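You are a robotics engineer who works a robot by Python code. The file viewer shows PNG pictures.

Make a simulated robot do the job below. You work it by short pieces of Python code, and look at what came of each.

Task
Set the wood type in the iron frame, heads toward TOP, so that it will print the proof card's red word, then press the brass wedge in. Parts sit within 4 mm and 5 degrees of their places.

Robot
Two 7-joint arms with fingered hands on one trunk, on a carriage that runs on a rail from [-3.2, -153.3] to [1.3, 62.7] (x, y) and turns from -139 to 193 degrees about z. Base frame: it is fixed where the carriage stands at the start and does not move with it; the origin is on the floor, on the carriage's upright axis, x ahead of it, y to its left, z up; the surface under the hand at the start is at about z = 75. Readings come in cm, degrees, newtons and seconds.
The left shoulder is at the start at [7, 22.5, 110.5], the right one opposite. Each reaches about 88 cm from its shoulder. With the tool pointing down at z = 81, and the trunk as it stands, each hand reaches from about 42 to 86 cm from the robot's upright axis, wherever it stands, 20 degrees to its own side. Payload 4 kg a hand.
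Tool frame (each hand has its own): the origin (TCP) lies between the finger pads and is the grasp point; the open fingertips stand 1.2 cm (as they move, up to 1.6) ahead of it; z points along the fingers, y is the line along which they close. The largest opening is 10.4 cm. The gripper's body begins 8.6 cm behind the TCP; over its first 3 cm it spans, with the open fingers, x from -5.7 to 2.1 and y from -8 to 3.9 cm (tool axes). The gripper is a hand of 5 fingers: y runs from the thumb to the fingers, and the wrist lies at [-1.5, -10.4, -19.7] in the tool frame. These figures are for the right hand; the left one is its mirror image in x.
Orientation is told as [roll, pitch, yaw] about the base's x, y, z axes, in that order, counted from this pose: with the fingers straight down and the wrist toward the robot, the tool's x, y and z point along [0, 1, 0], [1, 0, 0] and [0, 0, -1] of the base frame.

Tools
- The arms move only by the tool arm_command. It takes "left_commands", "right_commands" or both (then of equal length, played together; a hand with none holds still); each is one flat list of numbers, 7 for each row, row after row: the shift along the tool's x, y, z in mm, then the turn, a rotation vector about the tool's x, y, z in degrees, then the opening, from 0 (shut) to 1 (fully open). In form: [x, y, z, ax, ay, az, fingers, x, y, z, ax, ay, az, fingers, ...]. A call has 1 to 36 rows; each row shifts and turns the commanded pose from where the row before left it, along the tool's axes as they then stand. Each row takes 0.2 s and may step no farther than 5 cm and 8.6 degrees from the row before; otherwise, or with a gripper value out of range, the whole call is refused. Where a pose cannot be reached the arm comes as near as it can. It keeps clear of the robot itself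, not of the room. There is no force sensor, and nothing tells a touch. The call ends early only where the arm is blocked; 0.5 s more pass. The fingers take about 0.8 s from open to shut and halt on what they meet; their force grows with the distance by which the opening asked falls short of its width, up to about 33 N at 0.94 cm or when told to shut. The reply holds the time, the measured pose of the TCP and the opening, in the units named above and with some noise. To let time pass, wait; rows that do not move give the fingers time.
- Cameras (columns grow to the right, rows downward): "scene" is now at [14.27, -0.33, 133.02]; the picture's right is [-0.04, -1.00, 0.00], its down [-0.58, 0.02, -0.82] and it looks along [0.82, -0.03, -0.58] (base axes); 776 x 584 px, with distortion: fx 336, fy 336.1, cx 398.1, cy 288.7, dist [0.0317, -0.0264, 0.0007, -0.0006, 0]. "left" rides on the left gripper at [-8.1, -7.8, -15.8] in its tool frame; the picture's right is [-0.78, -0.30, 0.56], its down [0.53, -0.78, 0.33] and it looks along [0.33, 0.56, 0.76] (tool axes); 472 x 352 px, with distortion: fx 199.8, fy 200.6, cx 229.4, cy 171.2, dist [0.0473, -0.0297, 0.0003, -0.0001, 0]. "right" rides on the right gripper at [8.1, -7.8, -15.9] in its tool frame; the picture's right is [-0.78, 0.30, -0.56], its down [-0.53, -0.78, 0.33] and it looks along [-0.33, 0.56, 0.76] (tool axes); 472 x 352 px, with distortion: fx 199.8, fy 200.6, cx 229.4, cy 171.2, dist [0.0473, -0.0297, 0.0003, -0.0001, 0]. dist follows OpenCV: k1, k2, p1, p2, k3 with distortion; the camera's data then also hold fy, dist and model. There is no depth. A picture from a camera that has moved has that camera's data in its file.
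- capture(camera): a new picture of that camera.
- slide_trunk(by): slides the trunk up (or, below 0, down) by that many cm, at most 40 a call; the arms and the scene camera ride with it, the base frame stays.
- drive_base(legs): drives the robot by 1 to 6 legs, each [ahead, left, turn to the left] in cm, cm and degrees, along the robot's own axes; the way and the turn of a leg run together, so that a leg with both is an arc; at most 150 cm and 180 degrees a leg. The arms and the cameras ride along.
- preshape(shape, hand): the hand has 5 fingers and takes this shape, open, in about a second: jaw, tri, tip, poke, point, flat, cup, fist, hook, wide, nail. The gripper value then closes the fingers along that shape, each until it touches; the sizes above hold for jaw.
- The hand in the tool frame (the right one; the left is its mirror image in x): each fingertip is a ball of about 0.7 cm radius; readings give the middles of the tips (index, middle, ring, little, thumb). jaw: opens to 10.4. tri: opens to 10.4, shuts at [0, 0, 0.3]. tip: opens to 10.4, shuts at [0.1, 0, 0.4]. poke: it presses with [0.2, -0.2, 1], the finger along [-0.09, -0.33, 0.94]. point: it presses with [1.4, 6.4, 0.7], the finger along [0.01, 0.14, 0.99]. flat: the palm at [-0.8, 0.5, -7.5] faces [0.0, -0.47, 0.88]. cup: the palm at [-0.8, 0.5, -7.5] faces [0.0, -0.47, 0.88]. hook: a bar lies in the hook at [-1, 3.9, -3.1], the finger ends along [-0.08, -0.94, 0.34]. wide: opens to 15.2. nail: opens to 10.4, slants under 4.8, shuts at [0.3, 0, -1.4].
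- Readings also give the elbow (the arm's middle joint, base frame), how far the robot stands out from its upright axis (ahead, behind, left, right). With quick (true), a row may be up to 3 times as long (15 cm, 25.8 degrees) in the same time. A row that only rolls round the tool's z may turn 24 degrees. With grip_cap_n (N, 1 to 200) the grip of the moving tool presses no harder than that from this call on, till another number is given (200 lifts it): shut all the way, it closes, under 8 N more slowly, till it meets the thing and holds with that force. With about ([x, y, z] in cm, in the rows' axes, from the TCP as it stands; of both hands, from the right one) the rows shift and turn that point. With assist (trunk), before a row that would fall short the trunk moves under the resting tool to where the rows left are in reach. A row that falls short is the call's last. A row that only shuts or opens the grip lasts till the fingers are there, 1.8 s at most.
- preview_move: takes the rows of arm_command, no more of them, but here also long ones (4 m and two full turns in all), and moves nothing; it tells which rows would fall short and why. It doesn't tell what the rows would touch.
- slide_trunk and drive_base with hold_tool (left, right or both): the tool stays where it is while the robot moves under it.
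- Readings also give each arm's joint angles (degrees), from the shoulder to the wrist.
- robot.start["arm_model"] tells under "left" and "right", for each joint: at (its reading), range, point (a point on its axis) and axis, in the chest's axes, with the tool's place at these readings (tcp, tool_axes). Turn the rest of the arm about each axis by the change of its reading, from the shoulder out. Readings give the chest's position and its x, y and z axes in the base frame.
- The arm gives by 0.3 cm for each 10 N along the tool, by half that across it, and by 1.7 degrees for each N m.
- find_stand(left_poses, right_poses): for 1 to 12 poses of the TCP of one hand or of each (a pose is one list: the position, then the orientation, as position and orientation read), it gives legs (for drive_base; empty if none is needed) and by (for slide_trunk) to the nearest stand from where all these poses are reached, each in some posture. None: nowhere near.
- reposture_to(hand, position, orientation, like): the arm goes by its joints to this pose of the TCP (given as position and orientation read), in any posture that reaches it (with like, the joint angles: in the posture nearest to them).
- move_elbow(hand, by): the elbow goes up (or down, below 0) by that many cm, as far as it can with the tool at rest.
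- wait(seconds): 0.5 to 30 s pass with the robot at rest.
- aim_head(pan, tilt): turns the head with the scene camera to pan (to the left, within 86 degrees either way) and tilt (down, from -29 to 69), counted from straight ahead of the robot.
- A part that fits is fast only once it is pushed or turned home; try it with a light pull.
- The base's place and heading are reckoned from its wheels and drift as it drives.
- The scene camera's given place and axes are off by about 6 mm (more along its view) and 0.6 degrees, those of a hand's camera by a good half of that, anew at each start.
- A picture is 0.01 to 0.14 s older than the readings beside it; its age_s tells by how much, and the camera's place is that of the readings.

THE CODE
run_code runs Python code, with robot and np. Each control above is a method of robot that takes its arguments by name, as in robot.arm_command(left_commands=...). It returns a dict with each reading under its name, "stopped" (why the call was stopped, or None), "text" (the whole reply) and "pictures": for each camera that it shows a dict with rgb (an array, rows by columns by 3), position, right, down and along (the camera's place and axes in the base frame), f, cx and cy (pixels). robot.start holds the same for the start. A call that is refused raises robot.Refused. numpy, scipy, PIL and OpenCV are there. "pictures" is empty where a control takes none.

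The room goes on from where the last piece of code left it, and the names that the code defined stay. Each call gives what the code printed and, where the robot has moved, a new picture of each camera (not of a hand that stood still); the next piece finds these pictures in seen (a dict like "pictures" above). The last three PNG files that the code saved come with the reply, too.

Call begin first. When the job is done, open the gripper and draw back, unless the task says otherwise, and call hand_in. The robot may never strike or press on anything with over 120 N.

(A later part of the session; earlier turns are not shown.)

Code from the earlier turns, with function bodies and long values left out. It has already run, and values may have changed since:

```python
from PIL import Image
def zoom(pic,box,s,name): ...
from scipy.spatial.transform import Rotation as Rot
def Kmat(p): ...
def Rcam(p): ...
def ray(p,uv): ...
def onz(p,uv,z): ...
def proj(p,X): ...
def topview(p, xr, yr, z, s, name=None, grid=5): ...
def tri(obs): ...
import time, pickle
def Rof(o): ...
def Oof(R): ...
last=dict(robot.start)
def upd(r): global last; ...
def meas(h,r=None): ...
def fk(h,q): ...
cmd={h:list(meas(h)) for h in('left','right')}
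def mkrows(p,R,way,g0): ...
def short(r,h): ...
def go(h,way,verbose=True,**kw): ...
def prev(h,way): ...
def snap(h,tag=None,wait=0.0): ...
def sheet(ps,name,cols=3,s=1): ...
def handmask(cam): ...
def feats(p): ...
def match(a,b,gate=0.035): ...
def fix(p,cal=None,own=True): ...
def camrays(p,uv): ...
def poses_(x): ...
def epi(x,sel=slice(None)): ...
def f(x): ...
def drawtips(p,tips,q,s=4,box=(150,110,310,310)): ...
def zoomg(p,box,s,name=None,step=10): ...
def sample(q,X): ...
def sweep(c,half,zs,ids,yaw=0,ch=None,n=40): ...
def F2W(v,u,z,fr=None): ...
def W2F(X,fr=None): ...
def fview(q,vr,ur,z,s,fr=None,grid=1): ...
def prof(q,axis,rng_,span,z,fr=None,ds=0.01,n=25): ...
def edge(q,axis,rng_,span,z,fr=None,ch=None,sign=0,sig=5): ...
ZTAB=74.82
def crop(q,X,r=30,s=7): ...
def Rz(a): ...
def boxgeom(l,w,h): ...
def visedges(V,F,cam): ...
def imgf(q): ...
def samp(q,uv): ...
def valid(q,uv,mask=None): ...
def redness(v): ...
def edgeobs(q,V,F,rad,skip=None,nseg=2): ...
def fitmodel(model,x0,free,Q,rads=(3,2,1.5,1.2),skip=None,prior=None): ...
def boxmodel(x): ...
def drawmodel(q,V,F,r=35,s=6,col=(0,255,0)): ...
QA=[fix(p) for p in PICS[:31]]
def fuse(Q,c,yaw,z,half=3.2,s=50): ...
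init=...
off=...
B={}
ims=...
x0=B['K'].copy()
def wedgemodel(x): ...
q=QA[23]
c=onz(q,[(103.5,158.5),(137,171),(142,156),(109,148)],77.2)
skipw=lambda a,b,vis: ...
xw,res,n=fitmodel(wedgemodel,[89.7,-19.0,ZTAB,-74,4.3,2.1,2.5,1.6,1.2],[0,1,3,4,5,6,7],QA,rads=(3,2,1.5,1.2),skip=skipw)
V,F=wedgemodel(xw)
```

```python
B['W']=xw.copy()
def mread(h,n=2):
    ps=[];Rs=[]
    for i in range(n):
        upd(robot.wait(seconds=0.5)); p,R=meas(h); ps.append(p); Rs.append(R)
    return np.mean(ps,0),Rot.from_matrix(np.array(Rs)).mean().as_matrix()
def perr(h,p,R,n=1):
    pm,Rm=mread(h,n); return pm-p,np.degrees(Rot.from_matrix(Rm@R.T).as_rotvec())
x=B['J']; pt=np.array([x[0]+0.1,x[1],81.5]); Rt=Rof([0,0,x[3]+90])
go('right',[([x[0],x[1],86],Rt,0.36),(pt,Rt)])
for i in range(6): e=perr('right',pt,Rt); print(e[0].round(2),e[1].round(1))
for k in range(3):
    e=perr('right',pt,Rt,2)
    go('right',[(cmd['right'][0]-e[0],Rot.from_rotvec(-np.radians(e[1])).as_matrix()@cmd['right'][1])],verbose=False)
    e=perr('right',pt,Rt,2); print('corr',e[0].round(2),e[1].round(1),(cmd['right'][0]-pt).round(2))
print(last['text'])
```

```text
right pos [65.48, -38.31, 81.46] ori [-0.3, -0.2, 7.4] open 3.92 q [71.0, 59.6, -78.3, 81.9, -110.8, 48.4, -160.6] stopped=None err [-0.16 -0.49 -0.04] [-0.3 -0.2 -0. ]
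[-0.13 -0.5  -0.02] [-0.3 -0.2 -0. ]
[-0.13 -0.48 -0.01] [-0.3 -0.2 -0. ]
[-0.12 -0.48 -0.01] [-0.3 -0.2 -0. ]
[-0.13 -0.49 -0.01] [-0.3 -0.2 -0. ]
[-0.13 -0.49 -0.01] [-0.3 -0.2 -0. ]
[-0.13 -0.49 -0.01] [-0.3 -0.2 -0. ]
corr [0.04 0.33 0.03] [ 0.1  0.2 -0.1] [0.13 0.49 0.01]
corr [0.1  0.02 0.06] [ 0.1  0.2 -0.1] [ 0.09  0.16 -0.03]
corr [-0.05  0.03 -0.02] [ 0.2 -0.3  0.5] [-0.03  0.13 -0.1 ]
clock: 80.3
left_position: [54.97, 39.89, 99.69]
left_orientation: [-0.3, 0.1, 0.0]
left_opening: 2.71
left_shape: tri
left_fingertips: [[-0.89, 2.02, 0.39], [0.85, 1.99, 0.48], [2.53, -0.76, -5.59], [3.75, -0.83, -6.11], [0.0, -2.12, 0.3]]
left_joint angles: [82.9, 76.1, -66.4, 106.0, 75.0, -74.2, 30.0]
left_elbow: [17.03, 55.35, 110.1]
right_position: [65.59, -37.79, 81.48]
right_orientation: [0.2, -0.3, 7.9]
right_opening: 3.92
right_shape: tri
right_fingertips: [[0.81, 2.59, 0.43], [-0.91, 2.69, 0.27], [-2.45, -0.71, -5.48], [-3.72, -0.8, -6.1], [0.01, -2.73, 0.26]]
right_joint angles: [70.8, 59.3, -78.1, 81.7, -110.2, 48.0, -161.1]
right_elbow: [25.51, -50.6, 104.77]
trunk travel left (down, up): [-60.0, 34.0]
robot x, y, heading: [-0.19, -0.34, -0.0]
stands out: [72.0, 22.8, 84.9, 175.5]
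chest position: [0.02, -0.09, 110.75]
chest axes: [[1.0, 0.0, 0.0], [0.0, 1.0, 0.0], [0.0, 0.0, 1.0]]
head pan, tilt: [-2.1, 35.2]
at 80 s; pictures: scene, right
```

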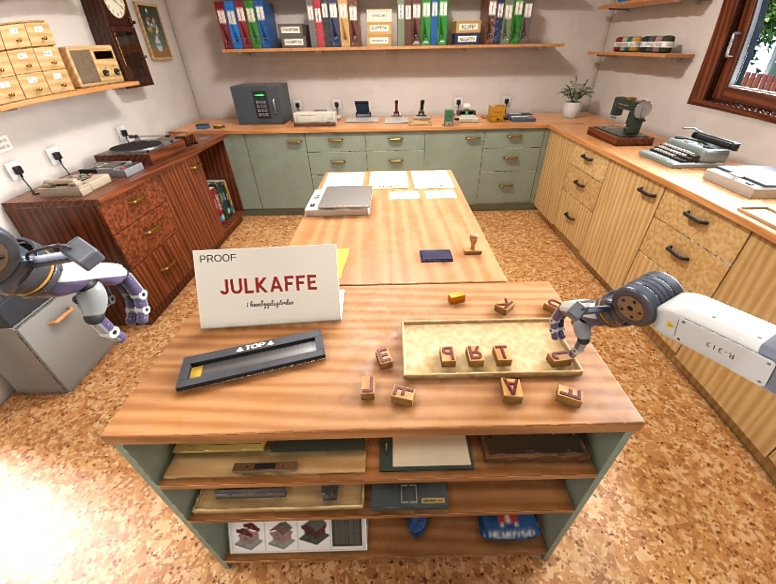

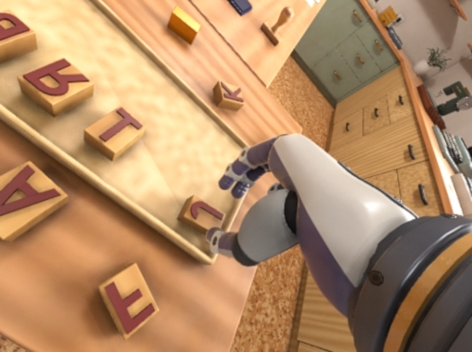

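```python
t0=time.time()
def rd(h):
    pm,Rm=meas(h); return (pm-cmd[h][0]).round(2),np.degrees(Rot.from_matrix(Rm@cmd[h][1].T).as_rotvec()).round(1),last['chest position'][2],last[h+'_joint angles']
print(rd('right'))
for d in([0,0,0],[0,0,0],[0,0,1],[0,0,1],[0,0,-1],[0,0,-1],[0,.2,0],[0,.2,0],[0,-.2,0],[0,-.2,0],[.2,0,0],[.2,0,0],[-.2,0,0],[-.2,0,0],[0,0,-.5],[0,0,-.5]):
    go('right',[(cmd['right'][0]+d,None,None,0.2)],verbose=False); a=rd('right'); mread('right',1); print(d,a[0],*rd('right'))
print(time.time()-t0)
```

```text
(array([-0.02, -0.1 ,  0.08]), array([ 0.1, -0.1,  0.1]), 110.75, [70.8, 59.3, -78.1, 81.7, -110.2, 48.0, -161.1])
[0, 0, 0] [-0.02 -0.1   0.08] [-0.02 -0.09  0.08] [ 0.1 -0.1  0.1] 110.75 [70.8, 59.3, -78.1, 81.7, -110.2, 48.0, -161.1]
[0, 0, 0] [-0.02 -0.09  0.08] [-0.02 -0.1   0.08] [ 0.1 -0.1  0.1] 110.75 [70.8, 59.3, -78.1, 81.7, -110.2, 48.0, -161.1]
[0, 0, 1] [-0.03 -0.02 -0.03] [-0.02 -0.04 -0.04] [ 0.1 -0.1  0.1] 110.75 [71.6, 59.6, -77.7, 82.2, -109.8, 49.2, -161.2]
[0, 0, 1] [-0.01 -0.24  0.04] [-0.01 -0.24  0.04] [ 0.1 -0.1  0.1] 110.75 [72.5, 59.7, -77.3, 82.3, -109.2, 50.4, -161.7]
[0, 0, -1] [-0.04 -0.12  0.07] [-0.03 -0.1   0.08] [0.1 0.  0.1] 110.75 [71.5, 59.4, -77.6, 81.9, -109.7, 49.3, -161.5]
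[0, 0, -1] [ 0.12 -0.18 -0.01] [ 0.12 -0.17 -0.02] [ 0.1 -0.1  0.1] 110.75 [70.7, 59.0, -77.8, 81.2, -110.1, 48.2, -161.4]
[0, 0.2, 0] [ 0.02 -0.12  0.04] [ 0.03 -0.12  0.05] [ 0.1 -0.1  0.1] 110.75 [70.7, 58.9, -77.8, 81.4, -110.4, 48.2, -161.1]
[0, 0.2, 0] [ 0.03 -0.23 -0.04] [ 0.04 -0.23 -0.03] [ 0.1 -0.1  0.1] 110.75 [70.6, 58.9, -77.9, 81.7, -110.7, 48.2, -160.7]
[0, -0.2, 0] [ 0.1  -0.09 -0.08] [-0.05 -0.21 -0.04] [ 0.1 -0.1  0.1] 110.75 [70.6, 59.0, -77.8, 81.5, -110.4, 48.1, -161.0]
[0, -0.2, 0] [ 0.04 -0.08 -0.02] [ 0.05 -0.09 -0.01] [ 0.1 -0.1  0.1] 110.75 [70.7, 59.1, -77.8, 81.5, -110.2, 48.2, -161.3]
[0.2, 0, 0] [-0.05 -0.11 -0.14] [-0.05 -0.12 -0.12] [ 0.1 -0.1  0.1] 110.75 [70.7, 58.8, -77.7, 81.0, -110.1, 48.2, -161.6]
[0.2, 0, 0] [-0.03 -0.14 -0.05] [-0.01 -0.15 -0.03] [ 0.  -0.2  0. ] 110.75 [70.7, 58.5, -77.7, 80.3, -109.8, 48.1, -162.1]
[-0.2, 0, 0] [ 0.12 -0.15  0.01] [ 0.11 -0.14 -0.01] [ 0.  -0.2  0. ] 110.75 [70.6, 58.9, -77.7, 80.9, -110.0, 48.1, -161.7]
[-0.2, 0, 0] [ 0.08 -0.08  0.12] [ 0.08 -0.08  0.11] [ 0.  -0.2  0. ] 110.75 [70.5, 59.2, -77.7, 81.4, -110.2, 48.1, -161.4]
[0, 0, -0.5] [-0.01 -0.22 -0.09] [-0.   -0.22 -0.09] [ 0.  -0.1  0. ] 110.75 [70.0, 59.0, -77.9, 81.2, -110.4, 47.5, -161.4]
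[0, 0, -0.5] [ 0.04 -0.26 -0.04] [ 0.06 -0.27 -0.04] [ 0.  -0.2  0. ] 110.75 [69.6, 58.9, -78.0, 80.9, -110.6, 47.0, -161.3]
22.72475814819336
at 101 s; pictures: scene, right
```

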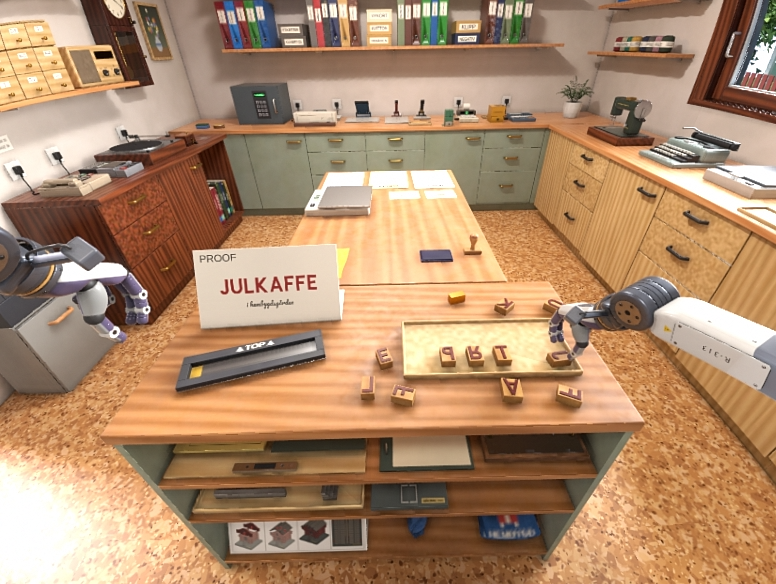

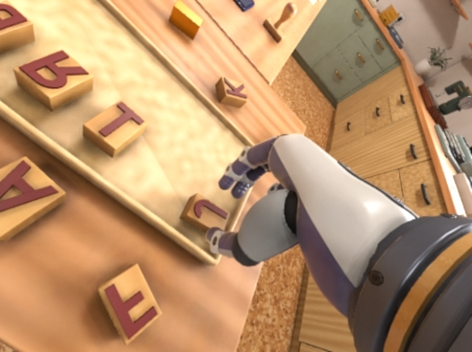

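```python
def servo(h,p,R,tol=0.12,n=4,ta=0.45,mask=(1,1,1)):
    p=np.array(p,float)
    for i in range(n+1):
        pm,Rm=meas(h); e=(pm-p)*mask; ea=Rot.from_matrix(Rm@R.T).as_rotvec()
        if (np.linalg.norm(e)<tol and np.degrees(np.linalg.norm(ea))<ta) or i==n: break
        go(h,[(cmd[h][0]-0.75*e,Rot.from_rotvec(-0.75*ea).as_matrix()@cmd[h][1],None,0.12,0.5)],verbose=False)
    return (pm-p).round(2),np.degrees(ea).round(1)
def rel(h,d,g=None,st=0.5,**kw):
    return go(h,[(cmd[h][0]+np.array(d,float),None,g,st)],verbose=False,**kw)
def toz(h,z,st=0.5):
    return rel(h,[0,0,z-meas(h)[0][2]],None,st)
def tipsW(h):
    p,R=meas(h); return p+np.array(last[h+'_fingertips'])@R.T
x=B['J']; pt=np.array([x[0]+0.1,x[1],78.8])
toz('right',78.8); print(servo('right',pt,Rt))
toz('right',77.15,0.3); print(short(last,'right')); print(tipsW('right').round(2))
p=snap('right'); q=fix(p)
Image.fromarray(drawmodel(q,*boxmodel(B['J']),60,6)).save('a.png')
```

```text
(array([-0.11,  0.  ,  0.04]), array([ 0.1, -0.2, -0. ]))
right pos [65.62, -37.74, 77.25] ori [0.1, -0.3, 7.4] open 3.72 q [66.8, 57.5, -78.7, 78.9, -112.5, 43.6, -160.1] stopped=None
[[ 68.09 -36.6   76.83]
 [ 68.41 -38.3   76.99]
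 [ 65.2  -40.27  82.72]
 [ 65.28 -41.55  83.34]
 [ 63.25 -38.08  76.96]]
at 105 s; pictures: scene, right, a.png
```

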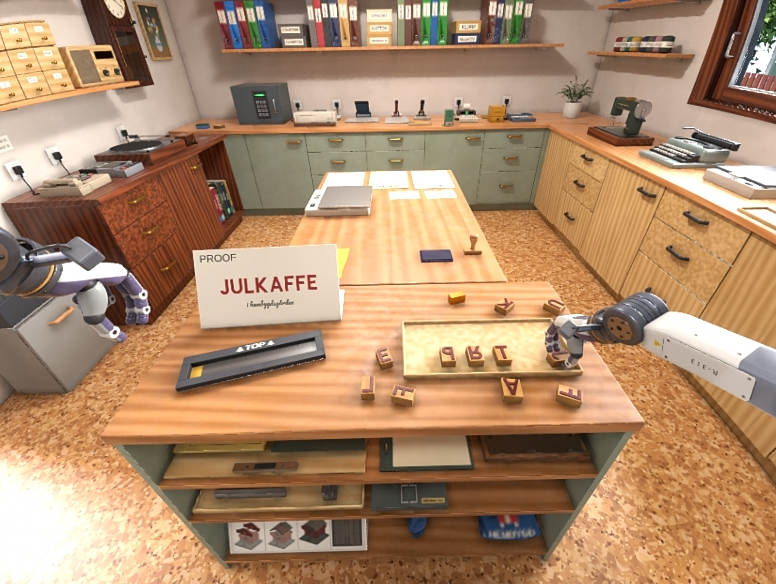

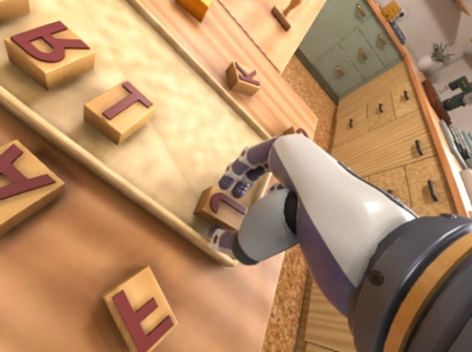

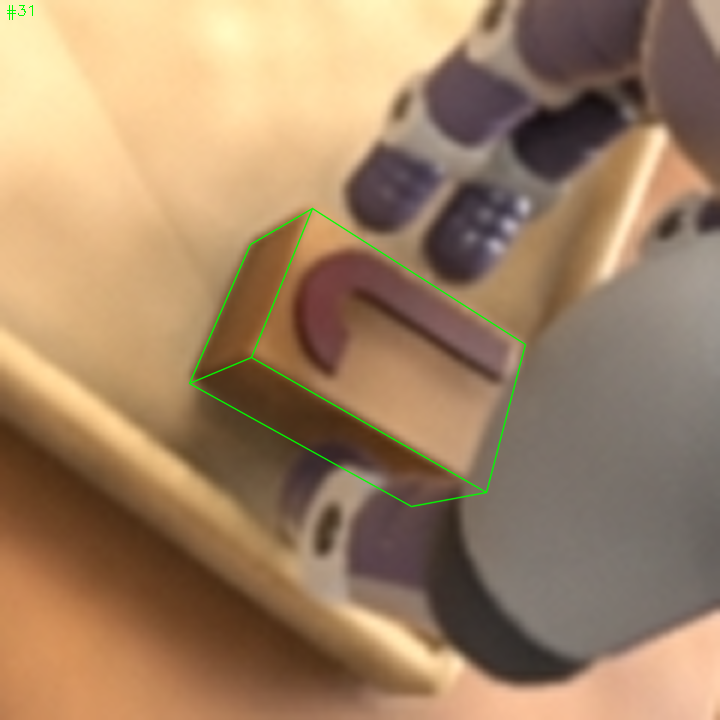

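```python
rel('right',[0,0,-0.12],st=0.12)
r=go('right',[(None,None,0.0)],grip_cap_n=6); print(r['right_fingertips'])
mread('right',1); print(last['right_opening'],last['right_fingertips'])
p1=snap('right')
rel('right',[0,0,3.5],st=0.5); mread('right',1); print(short(last,'right'),last['right_fingertips'])
p2=snap('right')
V,F=boxmodel(B['J']); 
Vt=(V-p1['tcp'][0])@p1['tcp'][1]
V2=p2['tcp'][0]+Vt@p2['tcp'][1].T
sheet([drawmodel(fix(p1),V,F,60,6),drawmodel(fix(p2),V2,F,60,6)],'a.png',2)
```

```text
right pos [65.66, -37.68, 76.99] ori [0.1, -0.2, 7.4] open 2.22 q [66.5, 57.6, -78.8, 79.1, -112.8, 43.3, -159.8] stopped=None err [ 0.1  -0.04 -0.01] [-0.1 -0.1 -0.3]
[[0.88, 1.87, 0.37], [-0.9, 1.82, 0.41], [-2.53, -0.67, -5.67], [-3.63, -0.85, -6.39], [0.0, -2.03, 0.33]]
2.14 [[0.88, 1.87, 0.37], [-0.9, 1.82, 0.41], [-2.38, -0.72, -6.14], [-3.59, -0.73, -6.71], [0.0, -2.03, 0.33]]
right pos [65.63, -37.74, 80.47] ori [0.1, -0.2, 7.4] open 2.14 q [69.4, 59.0, -77.6, 81.4, -111.4, 47.5, -160.2] stopped=None [[0.88, 1.87, 0.37], [-0.9, 1.82, 0.41], [-2.58, -0.41, -6.57], [-3.73, -0.44, -7.03], [0.0, -2.03, 0.33]]
at 110 s; pictures: scene, right, a.png
```

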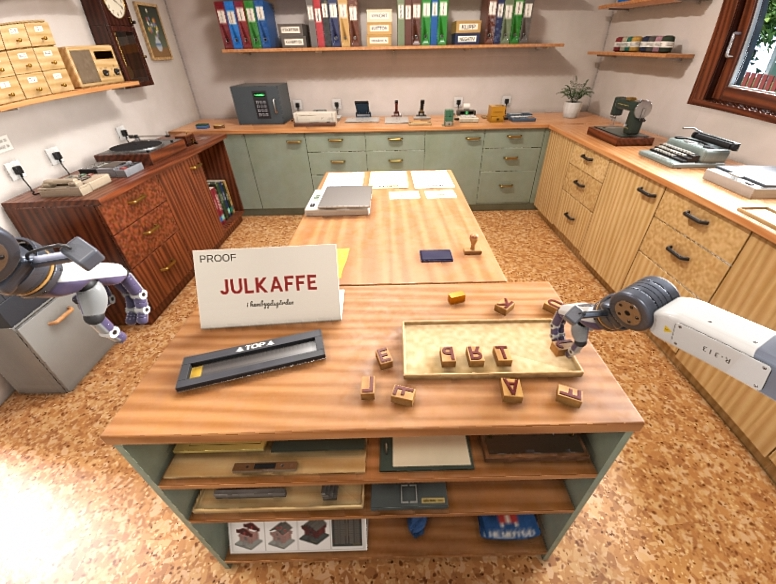

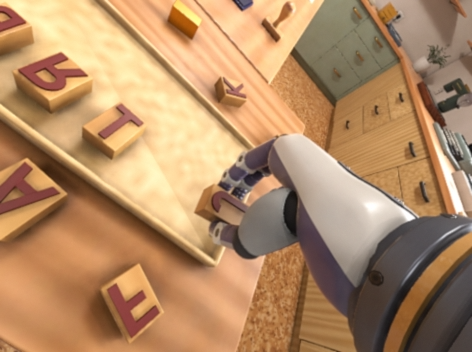

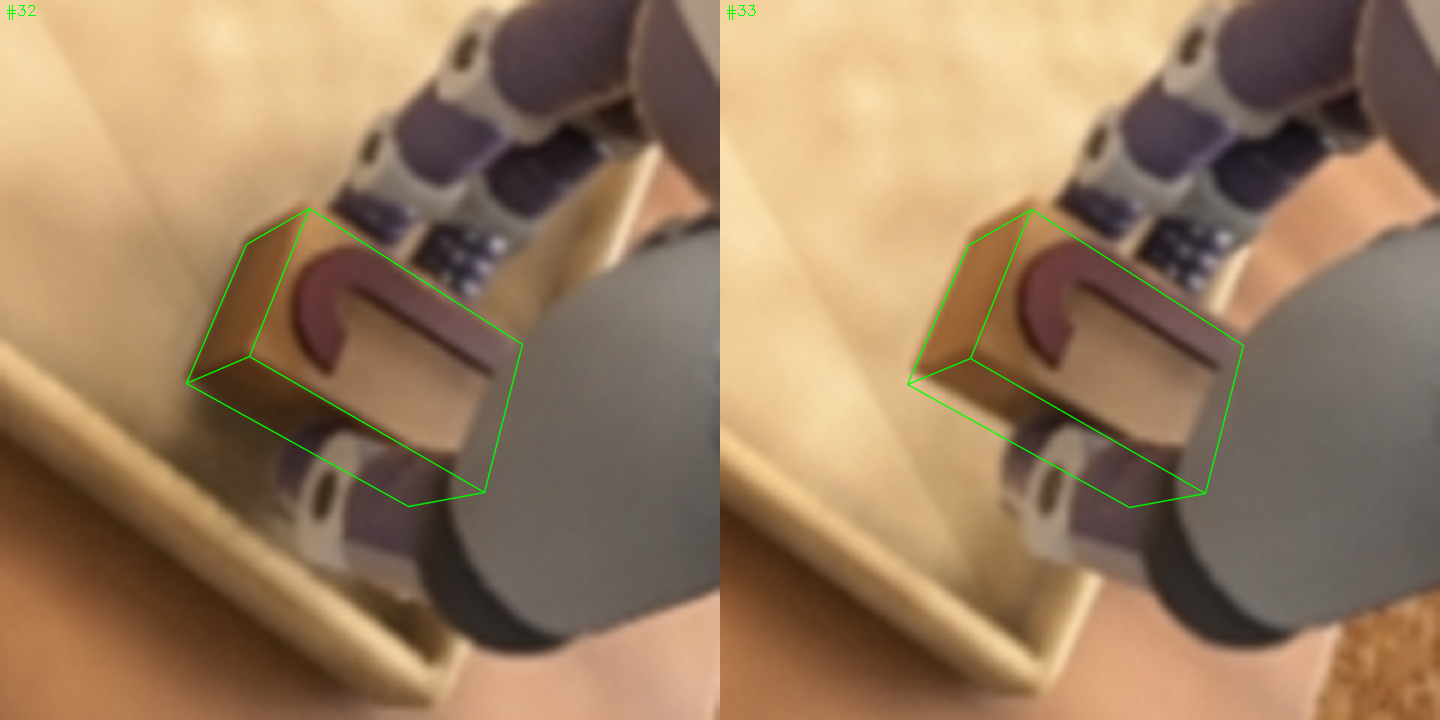

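```python
rel('right',[0,0,4],st=1.5)
for yaw in(30,50,70,90,104):
    print(yaw,prev('right',[([58,-10,85],[0,0,15]),([56,13,85],[0,0,30]),([56,13,84],[0,0,yaw]),([56,13,76.5],[0,0,yaw])]).split('\n')[0])
```

```text
30 every row is in reach
50 every row is in reach
70 right hand would fall short: row 6, 7 (row 6: joint 7 at its end (1 is at the shoulder); short by 0.1 cm and 5.0 degrees; another posture of the arm reaches the last pose; with assist the robot looks for a place from which the rows are in reach)
90 right hand would fall short: row 6, 7, 8 (row 6: joint 7 at its end (1 is at the shoulder); short by 0.1 cm and 5.0 degrees; another posture of the arm reaches the last pose; with assist the robot looks for a place from which the rows are in reach)
104 right hand would fall short: row 6, 7, 8 (row 6: joint 7 at its end (1 is at the shoulder); short by 0.2 cm and 14.0 degrees; another posture of the arm reaches the last pose; with assist the robot looks for a place from which the rows are in reach)
at 111 s; pictures: scene, right
```

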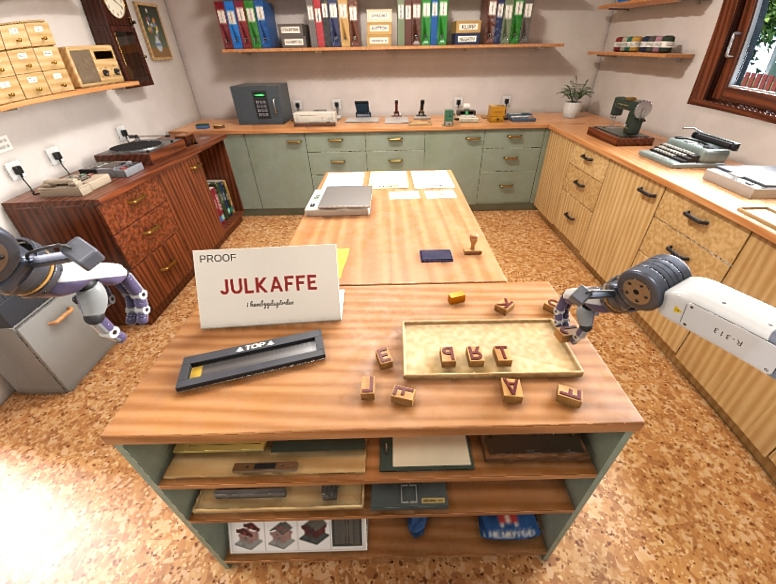

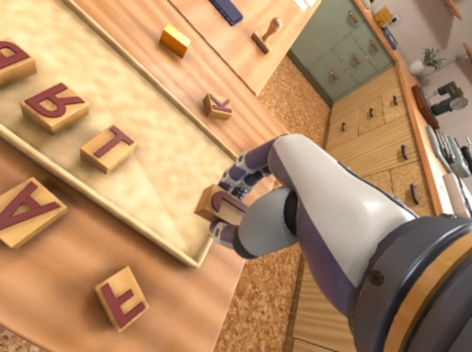

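```python
def setdown(h,xy,yaw,ztcp,opn,zup=84):
    R=Rof([0,0,yaw])
    go(h,[([xy[0],xy[1],ztcp+1.5],R,None,1.5)],verbose=False)
    servo(h,[xy[0],xy[1],ztcp+1.5],R,tol=0.2,n=2)
    toz(h,ztcp+0.4,0.3); toz(h,ztcp,0.15)
    pm,Rm=meas(h); print('down',short(last,h))
    go(h,[(None,None,opn),(None,None,opn)],verbose=False)
    rel(h,[0,0,2.5],st=0.6); toz(h,zup,2)
    return pm,Rm
go('right',[([58,-10,85],[0,0,15],None,3),([56,13,84],[0,0,50],None,3)])
pm,Rm=setdown('right',(56,13),50,76.5,0.40)
p=snap('right',wait=0.5)
x=np.array([pm[0],pm[1],ZTAB,-40,4.47,2.65,2.1])
x,res,n=fitmodel(boxmodel,x,[0,1,3],[fix(p)]); print(x.round(2),res,n); B['J']=x
Image.fromarray(drawmodel(fix(p),*boxmodel(x),50,6)).save('a.png')
```

```text
right pos [56.4, 12.65, 83.73] ori [-0.3, 0.0, 49.8] open 2.09 q [76.9, 10.0, -84.9, 84.7, -120.2, 58.1, -151.2] stopped=None err [ 0.4  -0.35 -0.27] [-0.2 -0.2 -0.2]
down right pos [55.96, 12.87, 76.51] ori [0.1, 0.0, 50.2] open 2.09 q [71.1, 9.0, -88.9, 80.6, -124.7, 51.5, -151.6] stopped=None
[ 56.01  12.85  74.82 -39.43   4.47   2.65   2.1 ] 0.11631174402220529 15
at 124 s; pictures: scene, right, a.png
```

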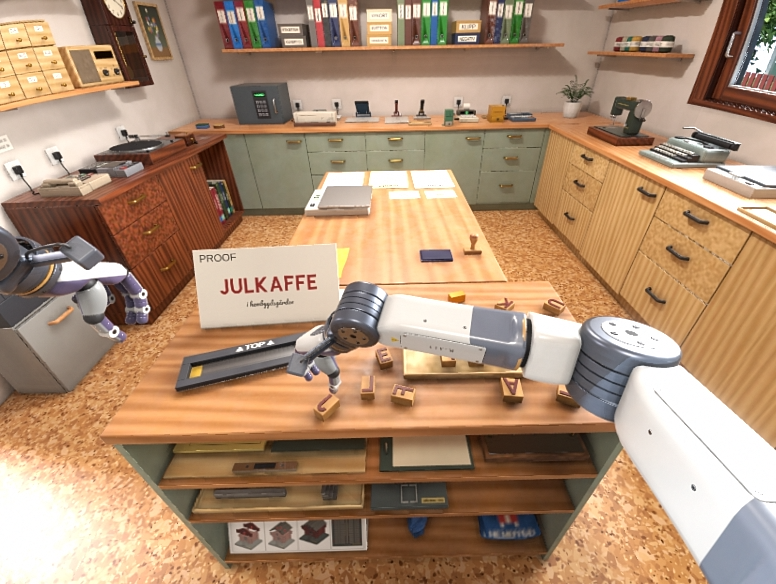

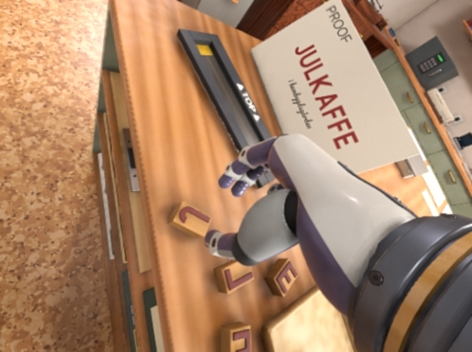

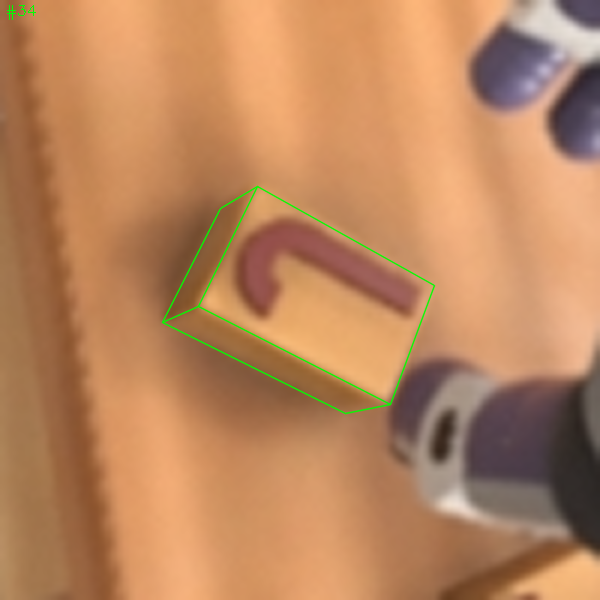

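```python
for k,yaw in(('A',B['A'][3]-270),('F2',B['F2'][3]),('F2',B['F2'][3]+90)):
    x=B[k]
    print(k,yaw,prev('right',[([58,-10,86],[0,0,0]),([x[0],x[1],86],[0,0,yaw/2]),([x[0],x[1],84],[0,0,yaw]),([x[0],x[1],76.5],[0,0,yaw]),([x[0],x[1],84],[0,0,yaw]),([56,-15,85],[0,0,-40]),([56,-11,84],[0,0,30]),([56,-11,76.5],[0,0,30])]).split('\n')[0])
```

```text
A -98.45541278235015 every row is in reach
F2 -117.27878336976868 every row is in reach
F2 -27.278783369768675 every row is in reach
at 124 s; pictures: scene
```

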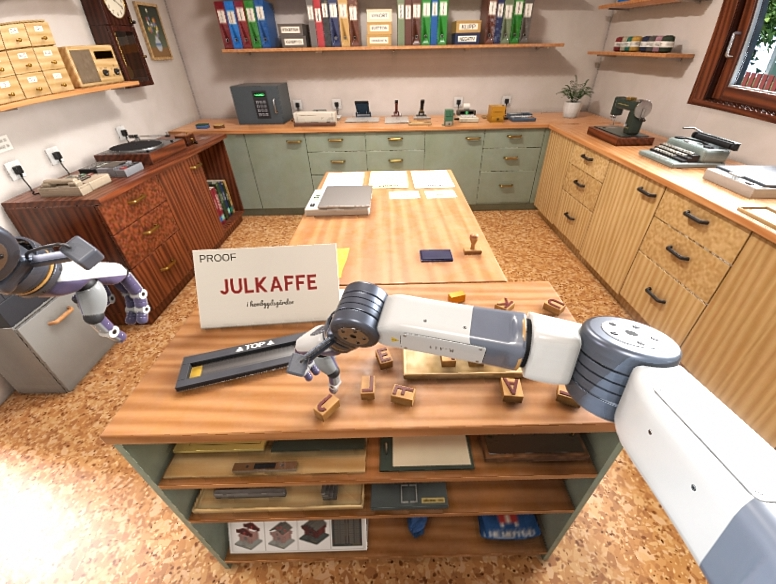

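```python
HELD={}
def refit(k,Q,free=(0,1,3),rads=(3,2,1.5,1.2)):
    model=wedgemodel if k=='W' else boxmodel
    x,res,n=fitmodel(model,B[k],free,Q,rads=rads,skip=skipw if k=='W' else None)
    print('refit',k,x[:4].round(2),'shift',(x-B[k])[:4].round(2),'res',round(res,2),n)
    return x
def pick(h,k,yaw,size,zt=76.5,cap=6,lift=7.5,margin=1.3):
    model=wedgemodel if k=='W' else boxmodel
    x=B[k]; R=Rof([0,0,yaw]); o=(size+margin)/10.3
    go(h,[([x[0],x[1],zt+2.6],R,o,1.2)],verbose=False)
    print('servo',servo(h,[x[0],x[1],zt+2.6],R,mask=(1,1,0.3)))
    toz(h,zt+0.5,0.35)
    servo(h,[x[0],x[1],zt],R,tol=0.13,n=3)
    p0=snap(h); print('at',short(last,h))
    go(h,[(None,None,0.0)],verbose=False,grip_cap_n=cap); mread(h,1)
    p1=snap(h); print('closed',last[h+'_opening'],last[h+'_fingertips'])
    V,F=model(x); pm,Rm=p0['tcp']
    HELD[h]=dict(k=k,t=(x[:3]-pm)@Rm,R=Rm.T@Rz(x[3]))
    rel(h,[0,0,2],st=0.4); rel(h,[0,0,lift-2],st=1.2); mread(h,1)
    p2=snap(h); print('lifted',last[h+'_opening'],last[h+'_fingertips'])
    V2=p2['tcp'][0]+((V-pm)@Rm)@p2['tcp'][1].T
    sheet([drawmodel(fix(p0),V,F,50,5),drawmodel(fix(p1),V,F,50,5),drawmodel(fix(p2),V2,F,50,5)],'pick.png',3)
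    return p0,p1,p2
for k in B:
    if k!='W': B[k][4]=4.47; B[k][6]=2.1
x=B['A']; yaw=x[3]-270
go('right',[([58,-10,86],[0,0,0],0.6),([x[0],x[1],86],[0,0,yaw/2]),([x[0],x[1],84],[0,0,yaw])])
p=snap('right',wait=0.5); xn=refit('A',[fix(p)])
assert np.abs(xn-x)[:2].max()<0.3
pick('right','A',yaw,3.77);
```

```text
right pos [58.11, -24.67, 84.02] ori [0.3, -0.3, -98.6] open 6.4 q [88.7, 30.1, -100.2, 82.5, -108.3, 111.6, -30.7] stopped=None err [0.06 0.03 0.02] [-0.3 -0.3 -0.1]
refit A [ 58.01 -24.78  74.82 171.32] shift [-0.04 -0.08  0.   -0.23] res 0.07 17
servo (array([-0.03, -0.04, -0.05]), array([-0.3, -0.2, -0. ]))
at right pos [58.12, -24.78, 76.52] ori [0.2, 0.2, -98.4] open 5.1 q [87.3, 27.3, -110.6, 78.9, -105.9, 100.5, -28.0] stopped=None
closed 3.24 [[0.93, 2.19, 0.41], [-0.97, 2.33, 0.47], [-2.54, -0.68, -6.33], [-3.63, -0.67, -6.74], [-0.01, -2.58, 0.35]]
lifted 3.22 [[0.93, 2.19, 0.41], [-0.88, 2.17, 0.41], [-2.45, -0.56, -6.54], [-3.74, -0.44, -7.13], [0.16, -2.63, 0.24]]
at 139 s; pictures: scene, right, pick.png
```

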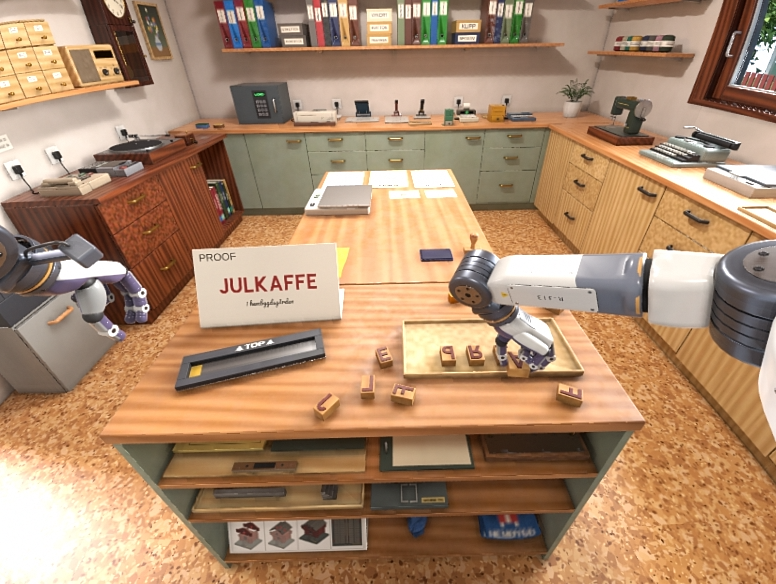

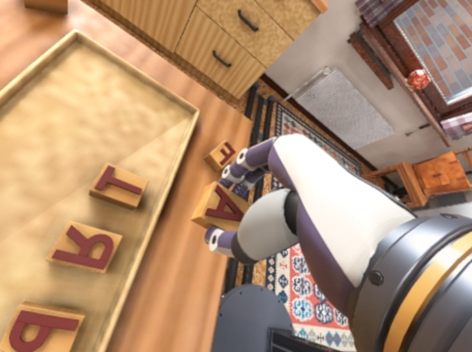

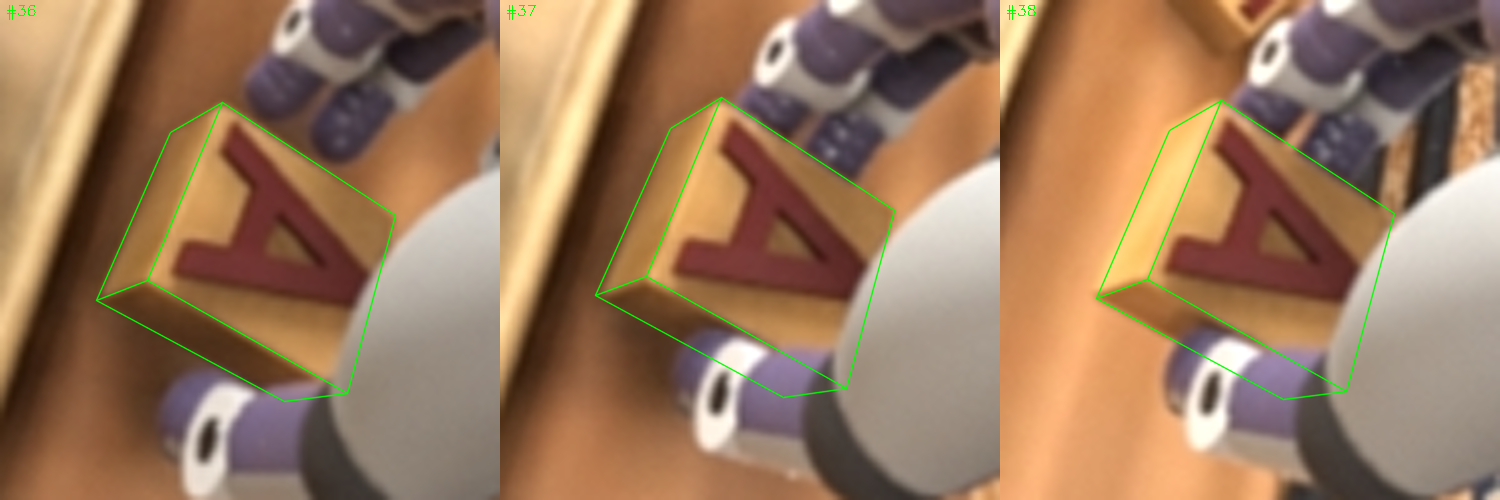

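```python
def place_table(h,xy,yaw,size,zt=76.5,zup=84):
    pm,Rm=setdown(h,xy,yaw,zt,(size+1.4)/10.3,zup)
    H=HELD.pop(h); k=H['k']; x=B[k].copy()
    c=pm+Rm@H['t']; Rb=Rm@H['R']; x[:2]=c[:2]; x[2]=ZTAB; x[3]=np.degrees(np.arctan2(Rb[1,0],Rb[0,0])); B[k]=x
    p=snap(h,wait=0.5); B[k]=refit(k,[fix(p)])
    Image.fromarray(drawmodel(fix(p),*(wedgemodel if k=='W' else boxmodel)(B[k]),50,5)).save('place.png')
go('right',[([56,-15,85],[0,0,-40],None,3,6),([55.8,-11,84],[0,0,30],None,3,6)])
place_table('right',(55.8,-11),30,3.77)
x=B['F2']; yaw=x[3]
go('right',[([58,-25,86],[0,0,-40],0.6),([x[0],x[1],84],[0,0,yaw])])
p=snap('right',wait=0.5); xn=refit('F2',[fix(p)])
Image.fromarray(drawmodel(fix(p),*boxmodel(xn),50,5)).save('a.png')
```

```text
right pos [55.9, -11.02, 83.92] ori [0.0, -0.3, 30.0] open 3.27 q [106.3, 39.7, -123.4, 109.4, -119.5, 37.8, -122.5] stopped=None err [ 0.1  -0.02 -0.08] [ 0.1 -0.3  0. ]
down right pos [55.93, -11.09, 76.46] ori [-0.4, 0.0, 29.9] open 3.3 q [96.5, 37.9, -124.0, 105.3, -132.0, 35.3, -115.8] stopped=None
refit A [ 55.74 -11.35  74.82 -59.42] shift [-0.18 -0.15  0.    0.74] res 0.12 18
right pos [56.31, -35.97, 84.18] ori [0.2, 0.2, -117.3] open 6.26 q [99.3, 39.2, -117.1, 79.8, -94.3, 104.1, -25.0] stopped=None err [ 0.1  -0.19  0.18] [ 0.1 -0.3 -0. ]
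refit F2 [  56.05  -35.92   74.82 -116.5 ] shift [-0.17 -0.15  0.    0.78] res 0.08 15
at 157 s; pictures: scene, right, place.png, a.png
```

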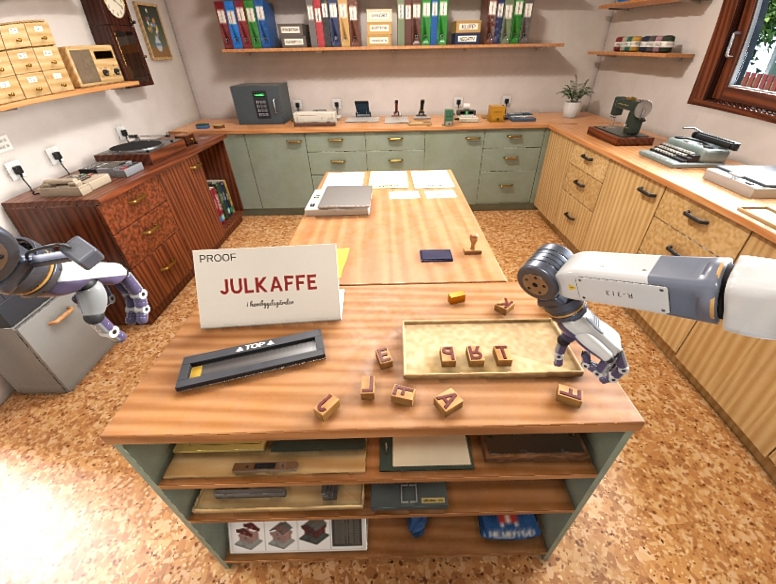

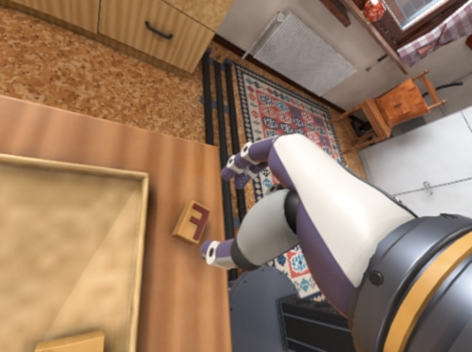

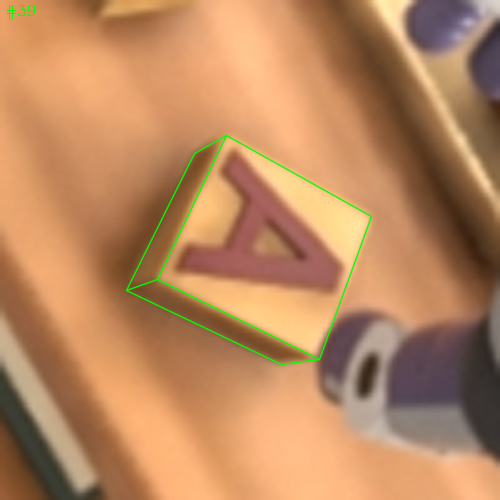

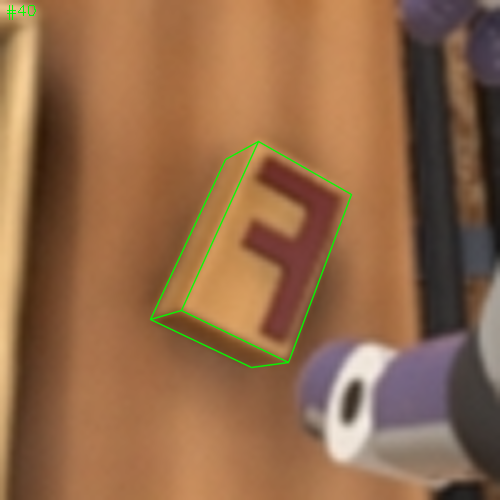

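```python
B['F2']=(xn+B['F2'])/2; B['F2'][5]=2.88
pick('right','F2',B['F2'][3],4.47,zt=76.68);
print(prev('right',[([56,-19.5,84],[0,0,-25]),([56,-19.5,76.6],[0,0,-25])]).split('\n')[0])
```

```text
servo (array([ 0.03, -0.1 , -0.1 ]), array([-0.1,  0.2,  0.1]))
at right pos [56.12, -35.83, 76.61] ori [-0.1, -0.2, -116.9] open 5.88 q [91.3, 36.9, -118.3, 75.9, -97.3, 97.6, -23.7] stopped=None
closed 4.1 [[0.95, 2.63, 0.41], [-0.88, 2.69, 0.4], [-2.5, -0.69, -6.24], [-3.59, -0.86, -6.79], [-0.04, -2.96, 0.34]]
lifted 4.1 [[0.95, 2.63, 0.41], [-0.9, 2.57, 0.39], [-2.53, -0.4, -6.47], [-3.66, -0.53, -7.04], [0.11, -2.99, 0.34]]
every row is in reach
at 170 s; pictures: scene, right, pick.png
```

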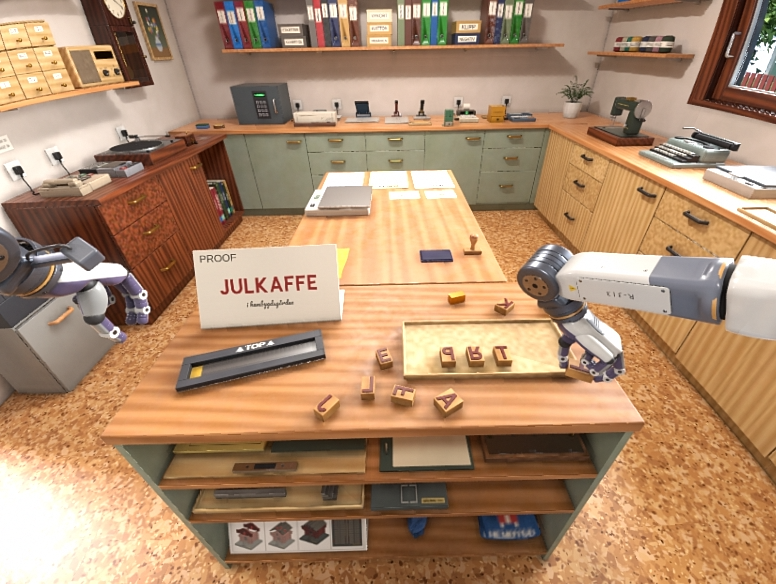

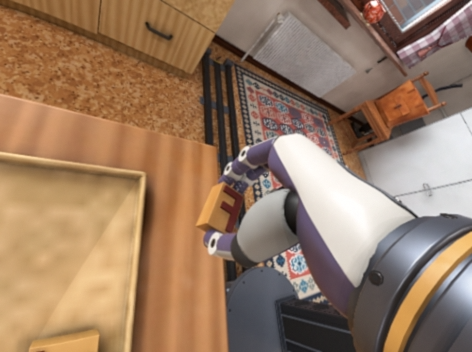

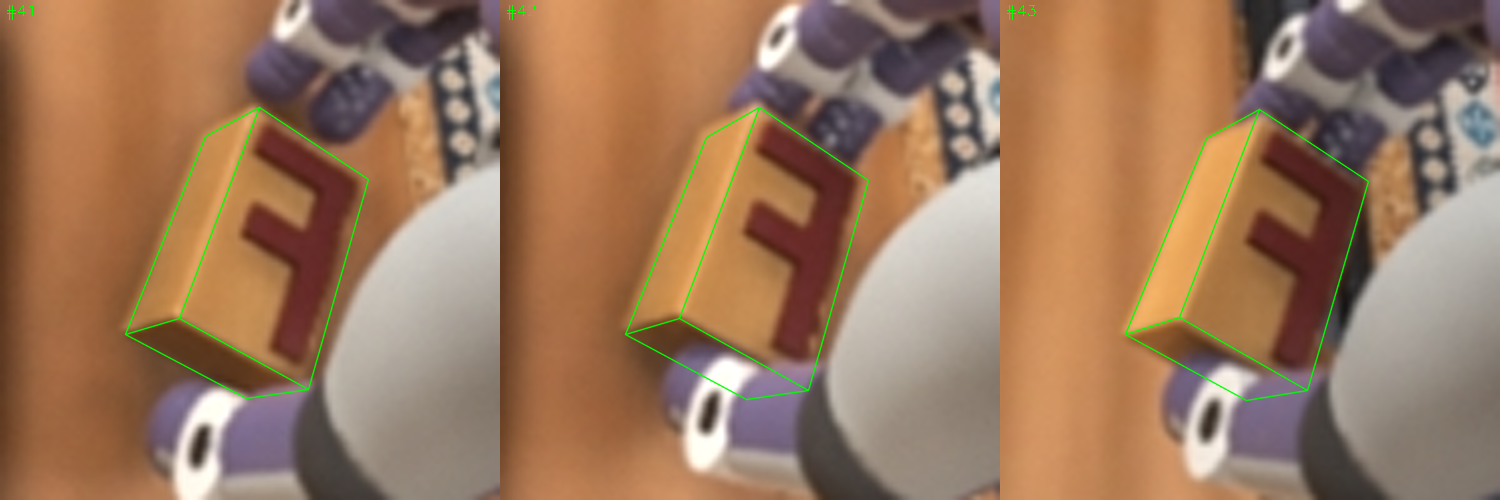

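```python
go('right',[([55.8,-19.5,84],[0,0,-25],None,3,6)])
place_table('right',(55.8,-19.5),-25,4.47,zt=76.62,zup=88)
RP=[[B['U'][0],B['U'][1],76.5,0,0,B['U'][3]+90],[B['K'][0],B['K'][1],76.5,0,0,B['K'][3]],[B['W'][0],B['W'][1],76.8,0,0,B['W'][3]+90],
    [B['U'][0],B['U'][1],84,0,0,B['U'][3]+90],[B['W'][0],B['W'][1],84,0,0,B['W'][3]+90],[56,22,76.5,0,0,60]]
RP=[[float(v) for v in p] for p in RP]
try:
    r=robot.find_stand(right_poses=RP); print(r['text'])
except Exception as e: print(e)
```

```text
right pos [55.99, -19.82, 83.88] ori [-0.3, -0.3, -25.3] open 3.99 q [105.8, 39.9, -122.0, 112.8, -125.8, 73.3, -71.7] stopped=None err [ 0.19 -0.32 -0.12] [-0.4 -0.1 -0.3]
down right pos [55.93, -19.6, 76.51] ori [0.3, 0.0, -24.9] open 4.03 q [97.9, 37.2, -125.4, 109.0, -134.1, 68.8, -65.8] stopped=None
refit F2 [ 55.75 -19.5   74.82 -25.5 ] shift [-0.19  0.07  0.   -0.62] res 0.18 11
legs: [[-0.43, -20.94, 0.0], [0.0, 0.0, 60.0]]
by: -10.0
at 183 s; pictures: scene, right, place.png
```

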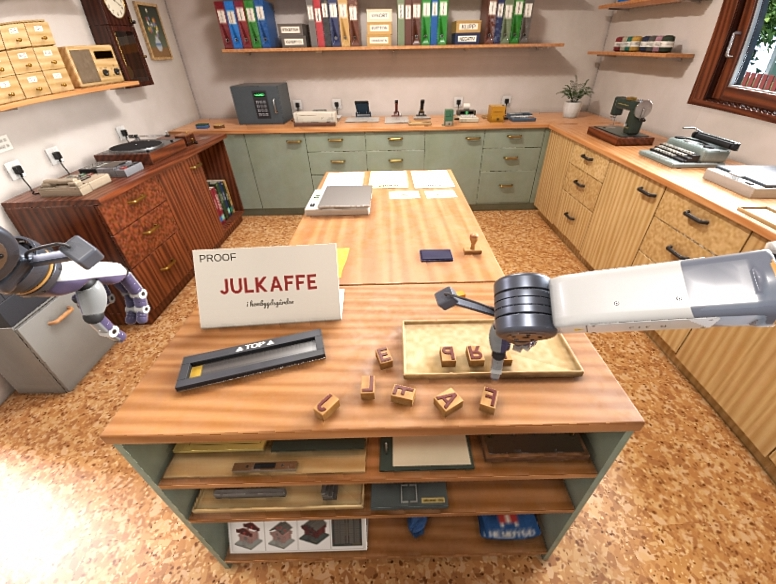

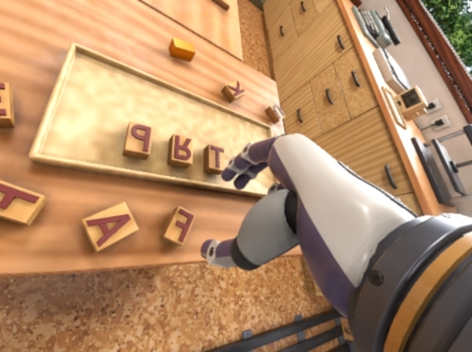

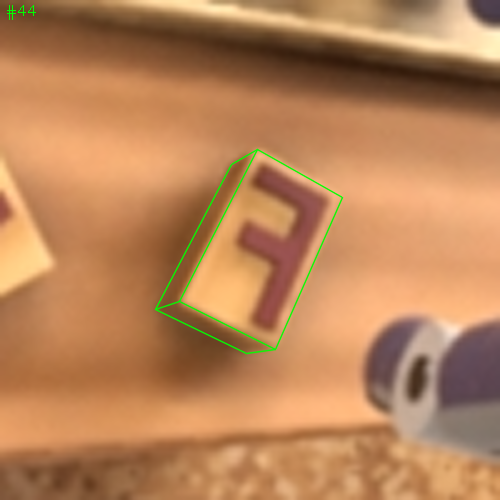

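```python
x=B['E']; yaw=x[3]-270
print(yaw,prev('right',[([62,-8,87],[0,0,-40]),([x[0],x[1],84],[0,0,yaw]),([x[0],x[1],76.5],[0,0,yaw]),([x[0],x[1],84],[0,0,yaw]),([68,3,84],[0,0,40]),([68,3,76.5],[0,0,40])]).split('\n')[0])
for yaw in (16.5,-73.5,106.5,-163.5):
    print('left',yaw,prev('left',[([60,20,90],[0,0,0]),([x[0],x[1],86],[0,0,yaw/2]),([x[0],x[1],84],[0,0,yaw]),([x[0],x[1],76.5],[0,0,yaw])]).split('\n')[0])
```

```text
-73.54302189272758 right hand would fall short: row 3, 4, 5 (row 3: the arm would meet the robot's body; short by 0.4 cm and 1.0 degrees; another posture of the arm reaches the last pose; with assist the robot looks for a place from which the rows are in reach)
left 16.5 every row is in reach
left -73.5 every row is in reach
left 106.5 left hand would fall short: row 7, 8, 9 (row 7: the arm is stretched; short by 0.3 cm and 8.0 degrees; no clear posture reaches the last pose from here; it does with the tool turned by [-14.0, -26.0, 0.0] degrees about the base axes; with assist the robot looks for a place from which the rows are in reach)
left -163.5 left hand would fall short: row 8, 9, 10, 11 (row 8: the arm is stretched; short by 0.5 cm and 19.0 degrees; no clear posture reaches the last pose from here; with assist the robot looks for a place from which the rows are in reach)
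at 183 s; pictures: scene
```

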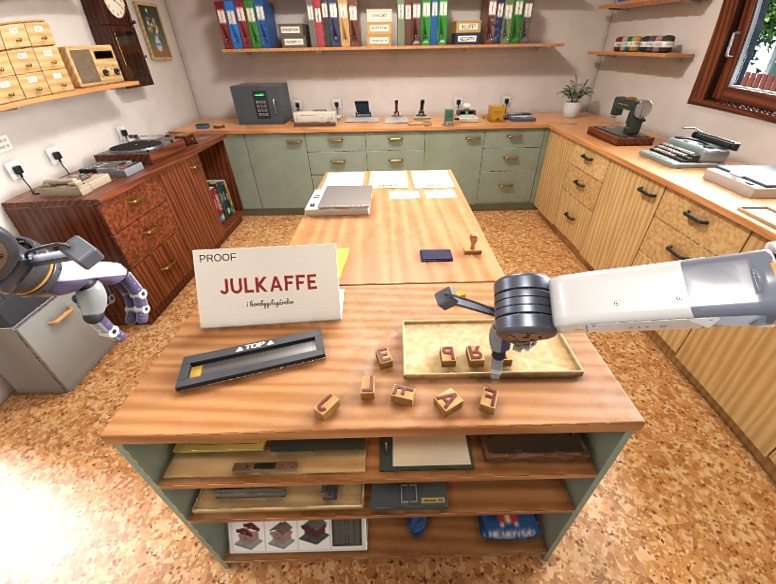

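```python
go('right',[([56,-25,98],[0,0,-15],0.5)])
upd(robot.aim_head(pan=84,tilt=35)); p=snap('scene','look'); Image.fromarray(p['rgb']).save('a.png')
upd(robot.aim_head(pan=-84,tilt=35)); p=snap('scene','look'); Image.fromarray(p['rgb']).save('b.png')
r=upd(robot.aim_head(pan=-2,tilt=38)); print(r['text'])
```

```text
right pos [55.86, -25.12, 97.99] ori [-0.1, -0.2, -15.1] open 5.24 q [123.0, 53.6, -117.5, 114.7, -109.5, 72.2, -101.2] stopped=None err [-0.14 -0.12 -0.01] [-0.1 -0.2 -0.1]
clock: 191.4
left_position: [54.97, 39.89, 99.69]
left_orientation: [-0.3, 0.1, 0.0]
left_opening: 2.71
left_shape: tri
left_fingertips: [[-0.89, 2.02, 0.39], [0.85, 1.99, 0.48], [2.53, -0.76, -5.59], [3.75, -0.83, -6.11], [0.0, -2.12, 0.3]]
left_joint angles: [85.5, 76.2, -69.0, 105.8, 75.6, -74.0, 30.1]
left_elbow: [16.81, 55.16, 110.33]
right_position: [55.87, -25.1, 97.94]
right_orientation: [-0.1, -0.2, -15.2]
right_opening: 5.24
right_shape: tri
right_fingertips: [[0.87, 3.3, 0.42], [-0.74, 3.31, 0.43], [-2.48, -0.7, -5.49], [-3.63, -0.96, -6.2], [-0.04, -3.44, 0.28]]
right_joint angles: [122.9, 53.5, -117.5, 114.7, -109.5, 72.2, -101.1]
right_elbow: [25.55, -49.06, 121.08]
trunk travel left (down, up): [-60.0, 34.0]
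robot x, y, heading: [-0.19, -0.34, -0.0]
stands out: [62.3, 22.8, 84.9, 175.5]
chest position: [0.01, 0.02, 110.4]
chest axes: [[1.0, 0.0, 0.0], [0.0, 1.0, 0.0], [0.0, 0.0, 1.0]]
head pan, tilt: [-1.9, 38.1]
at 191 s; pictures: scene, right, a.png, b.png
```

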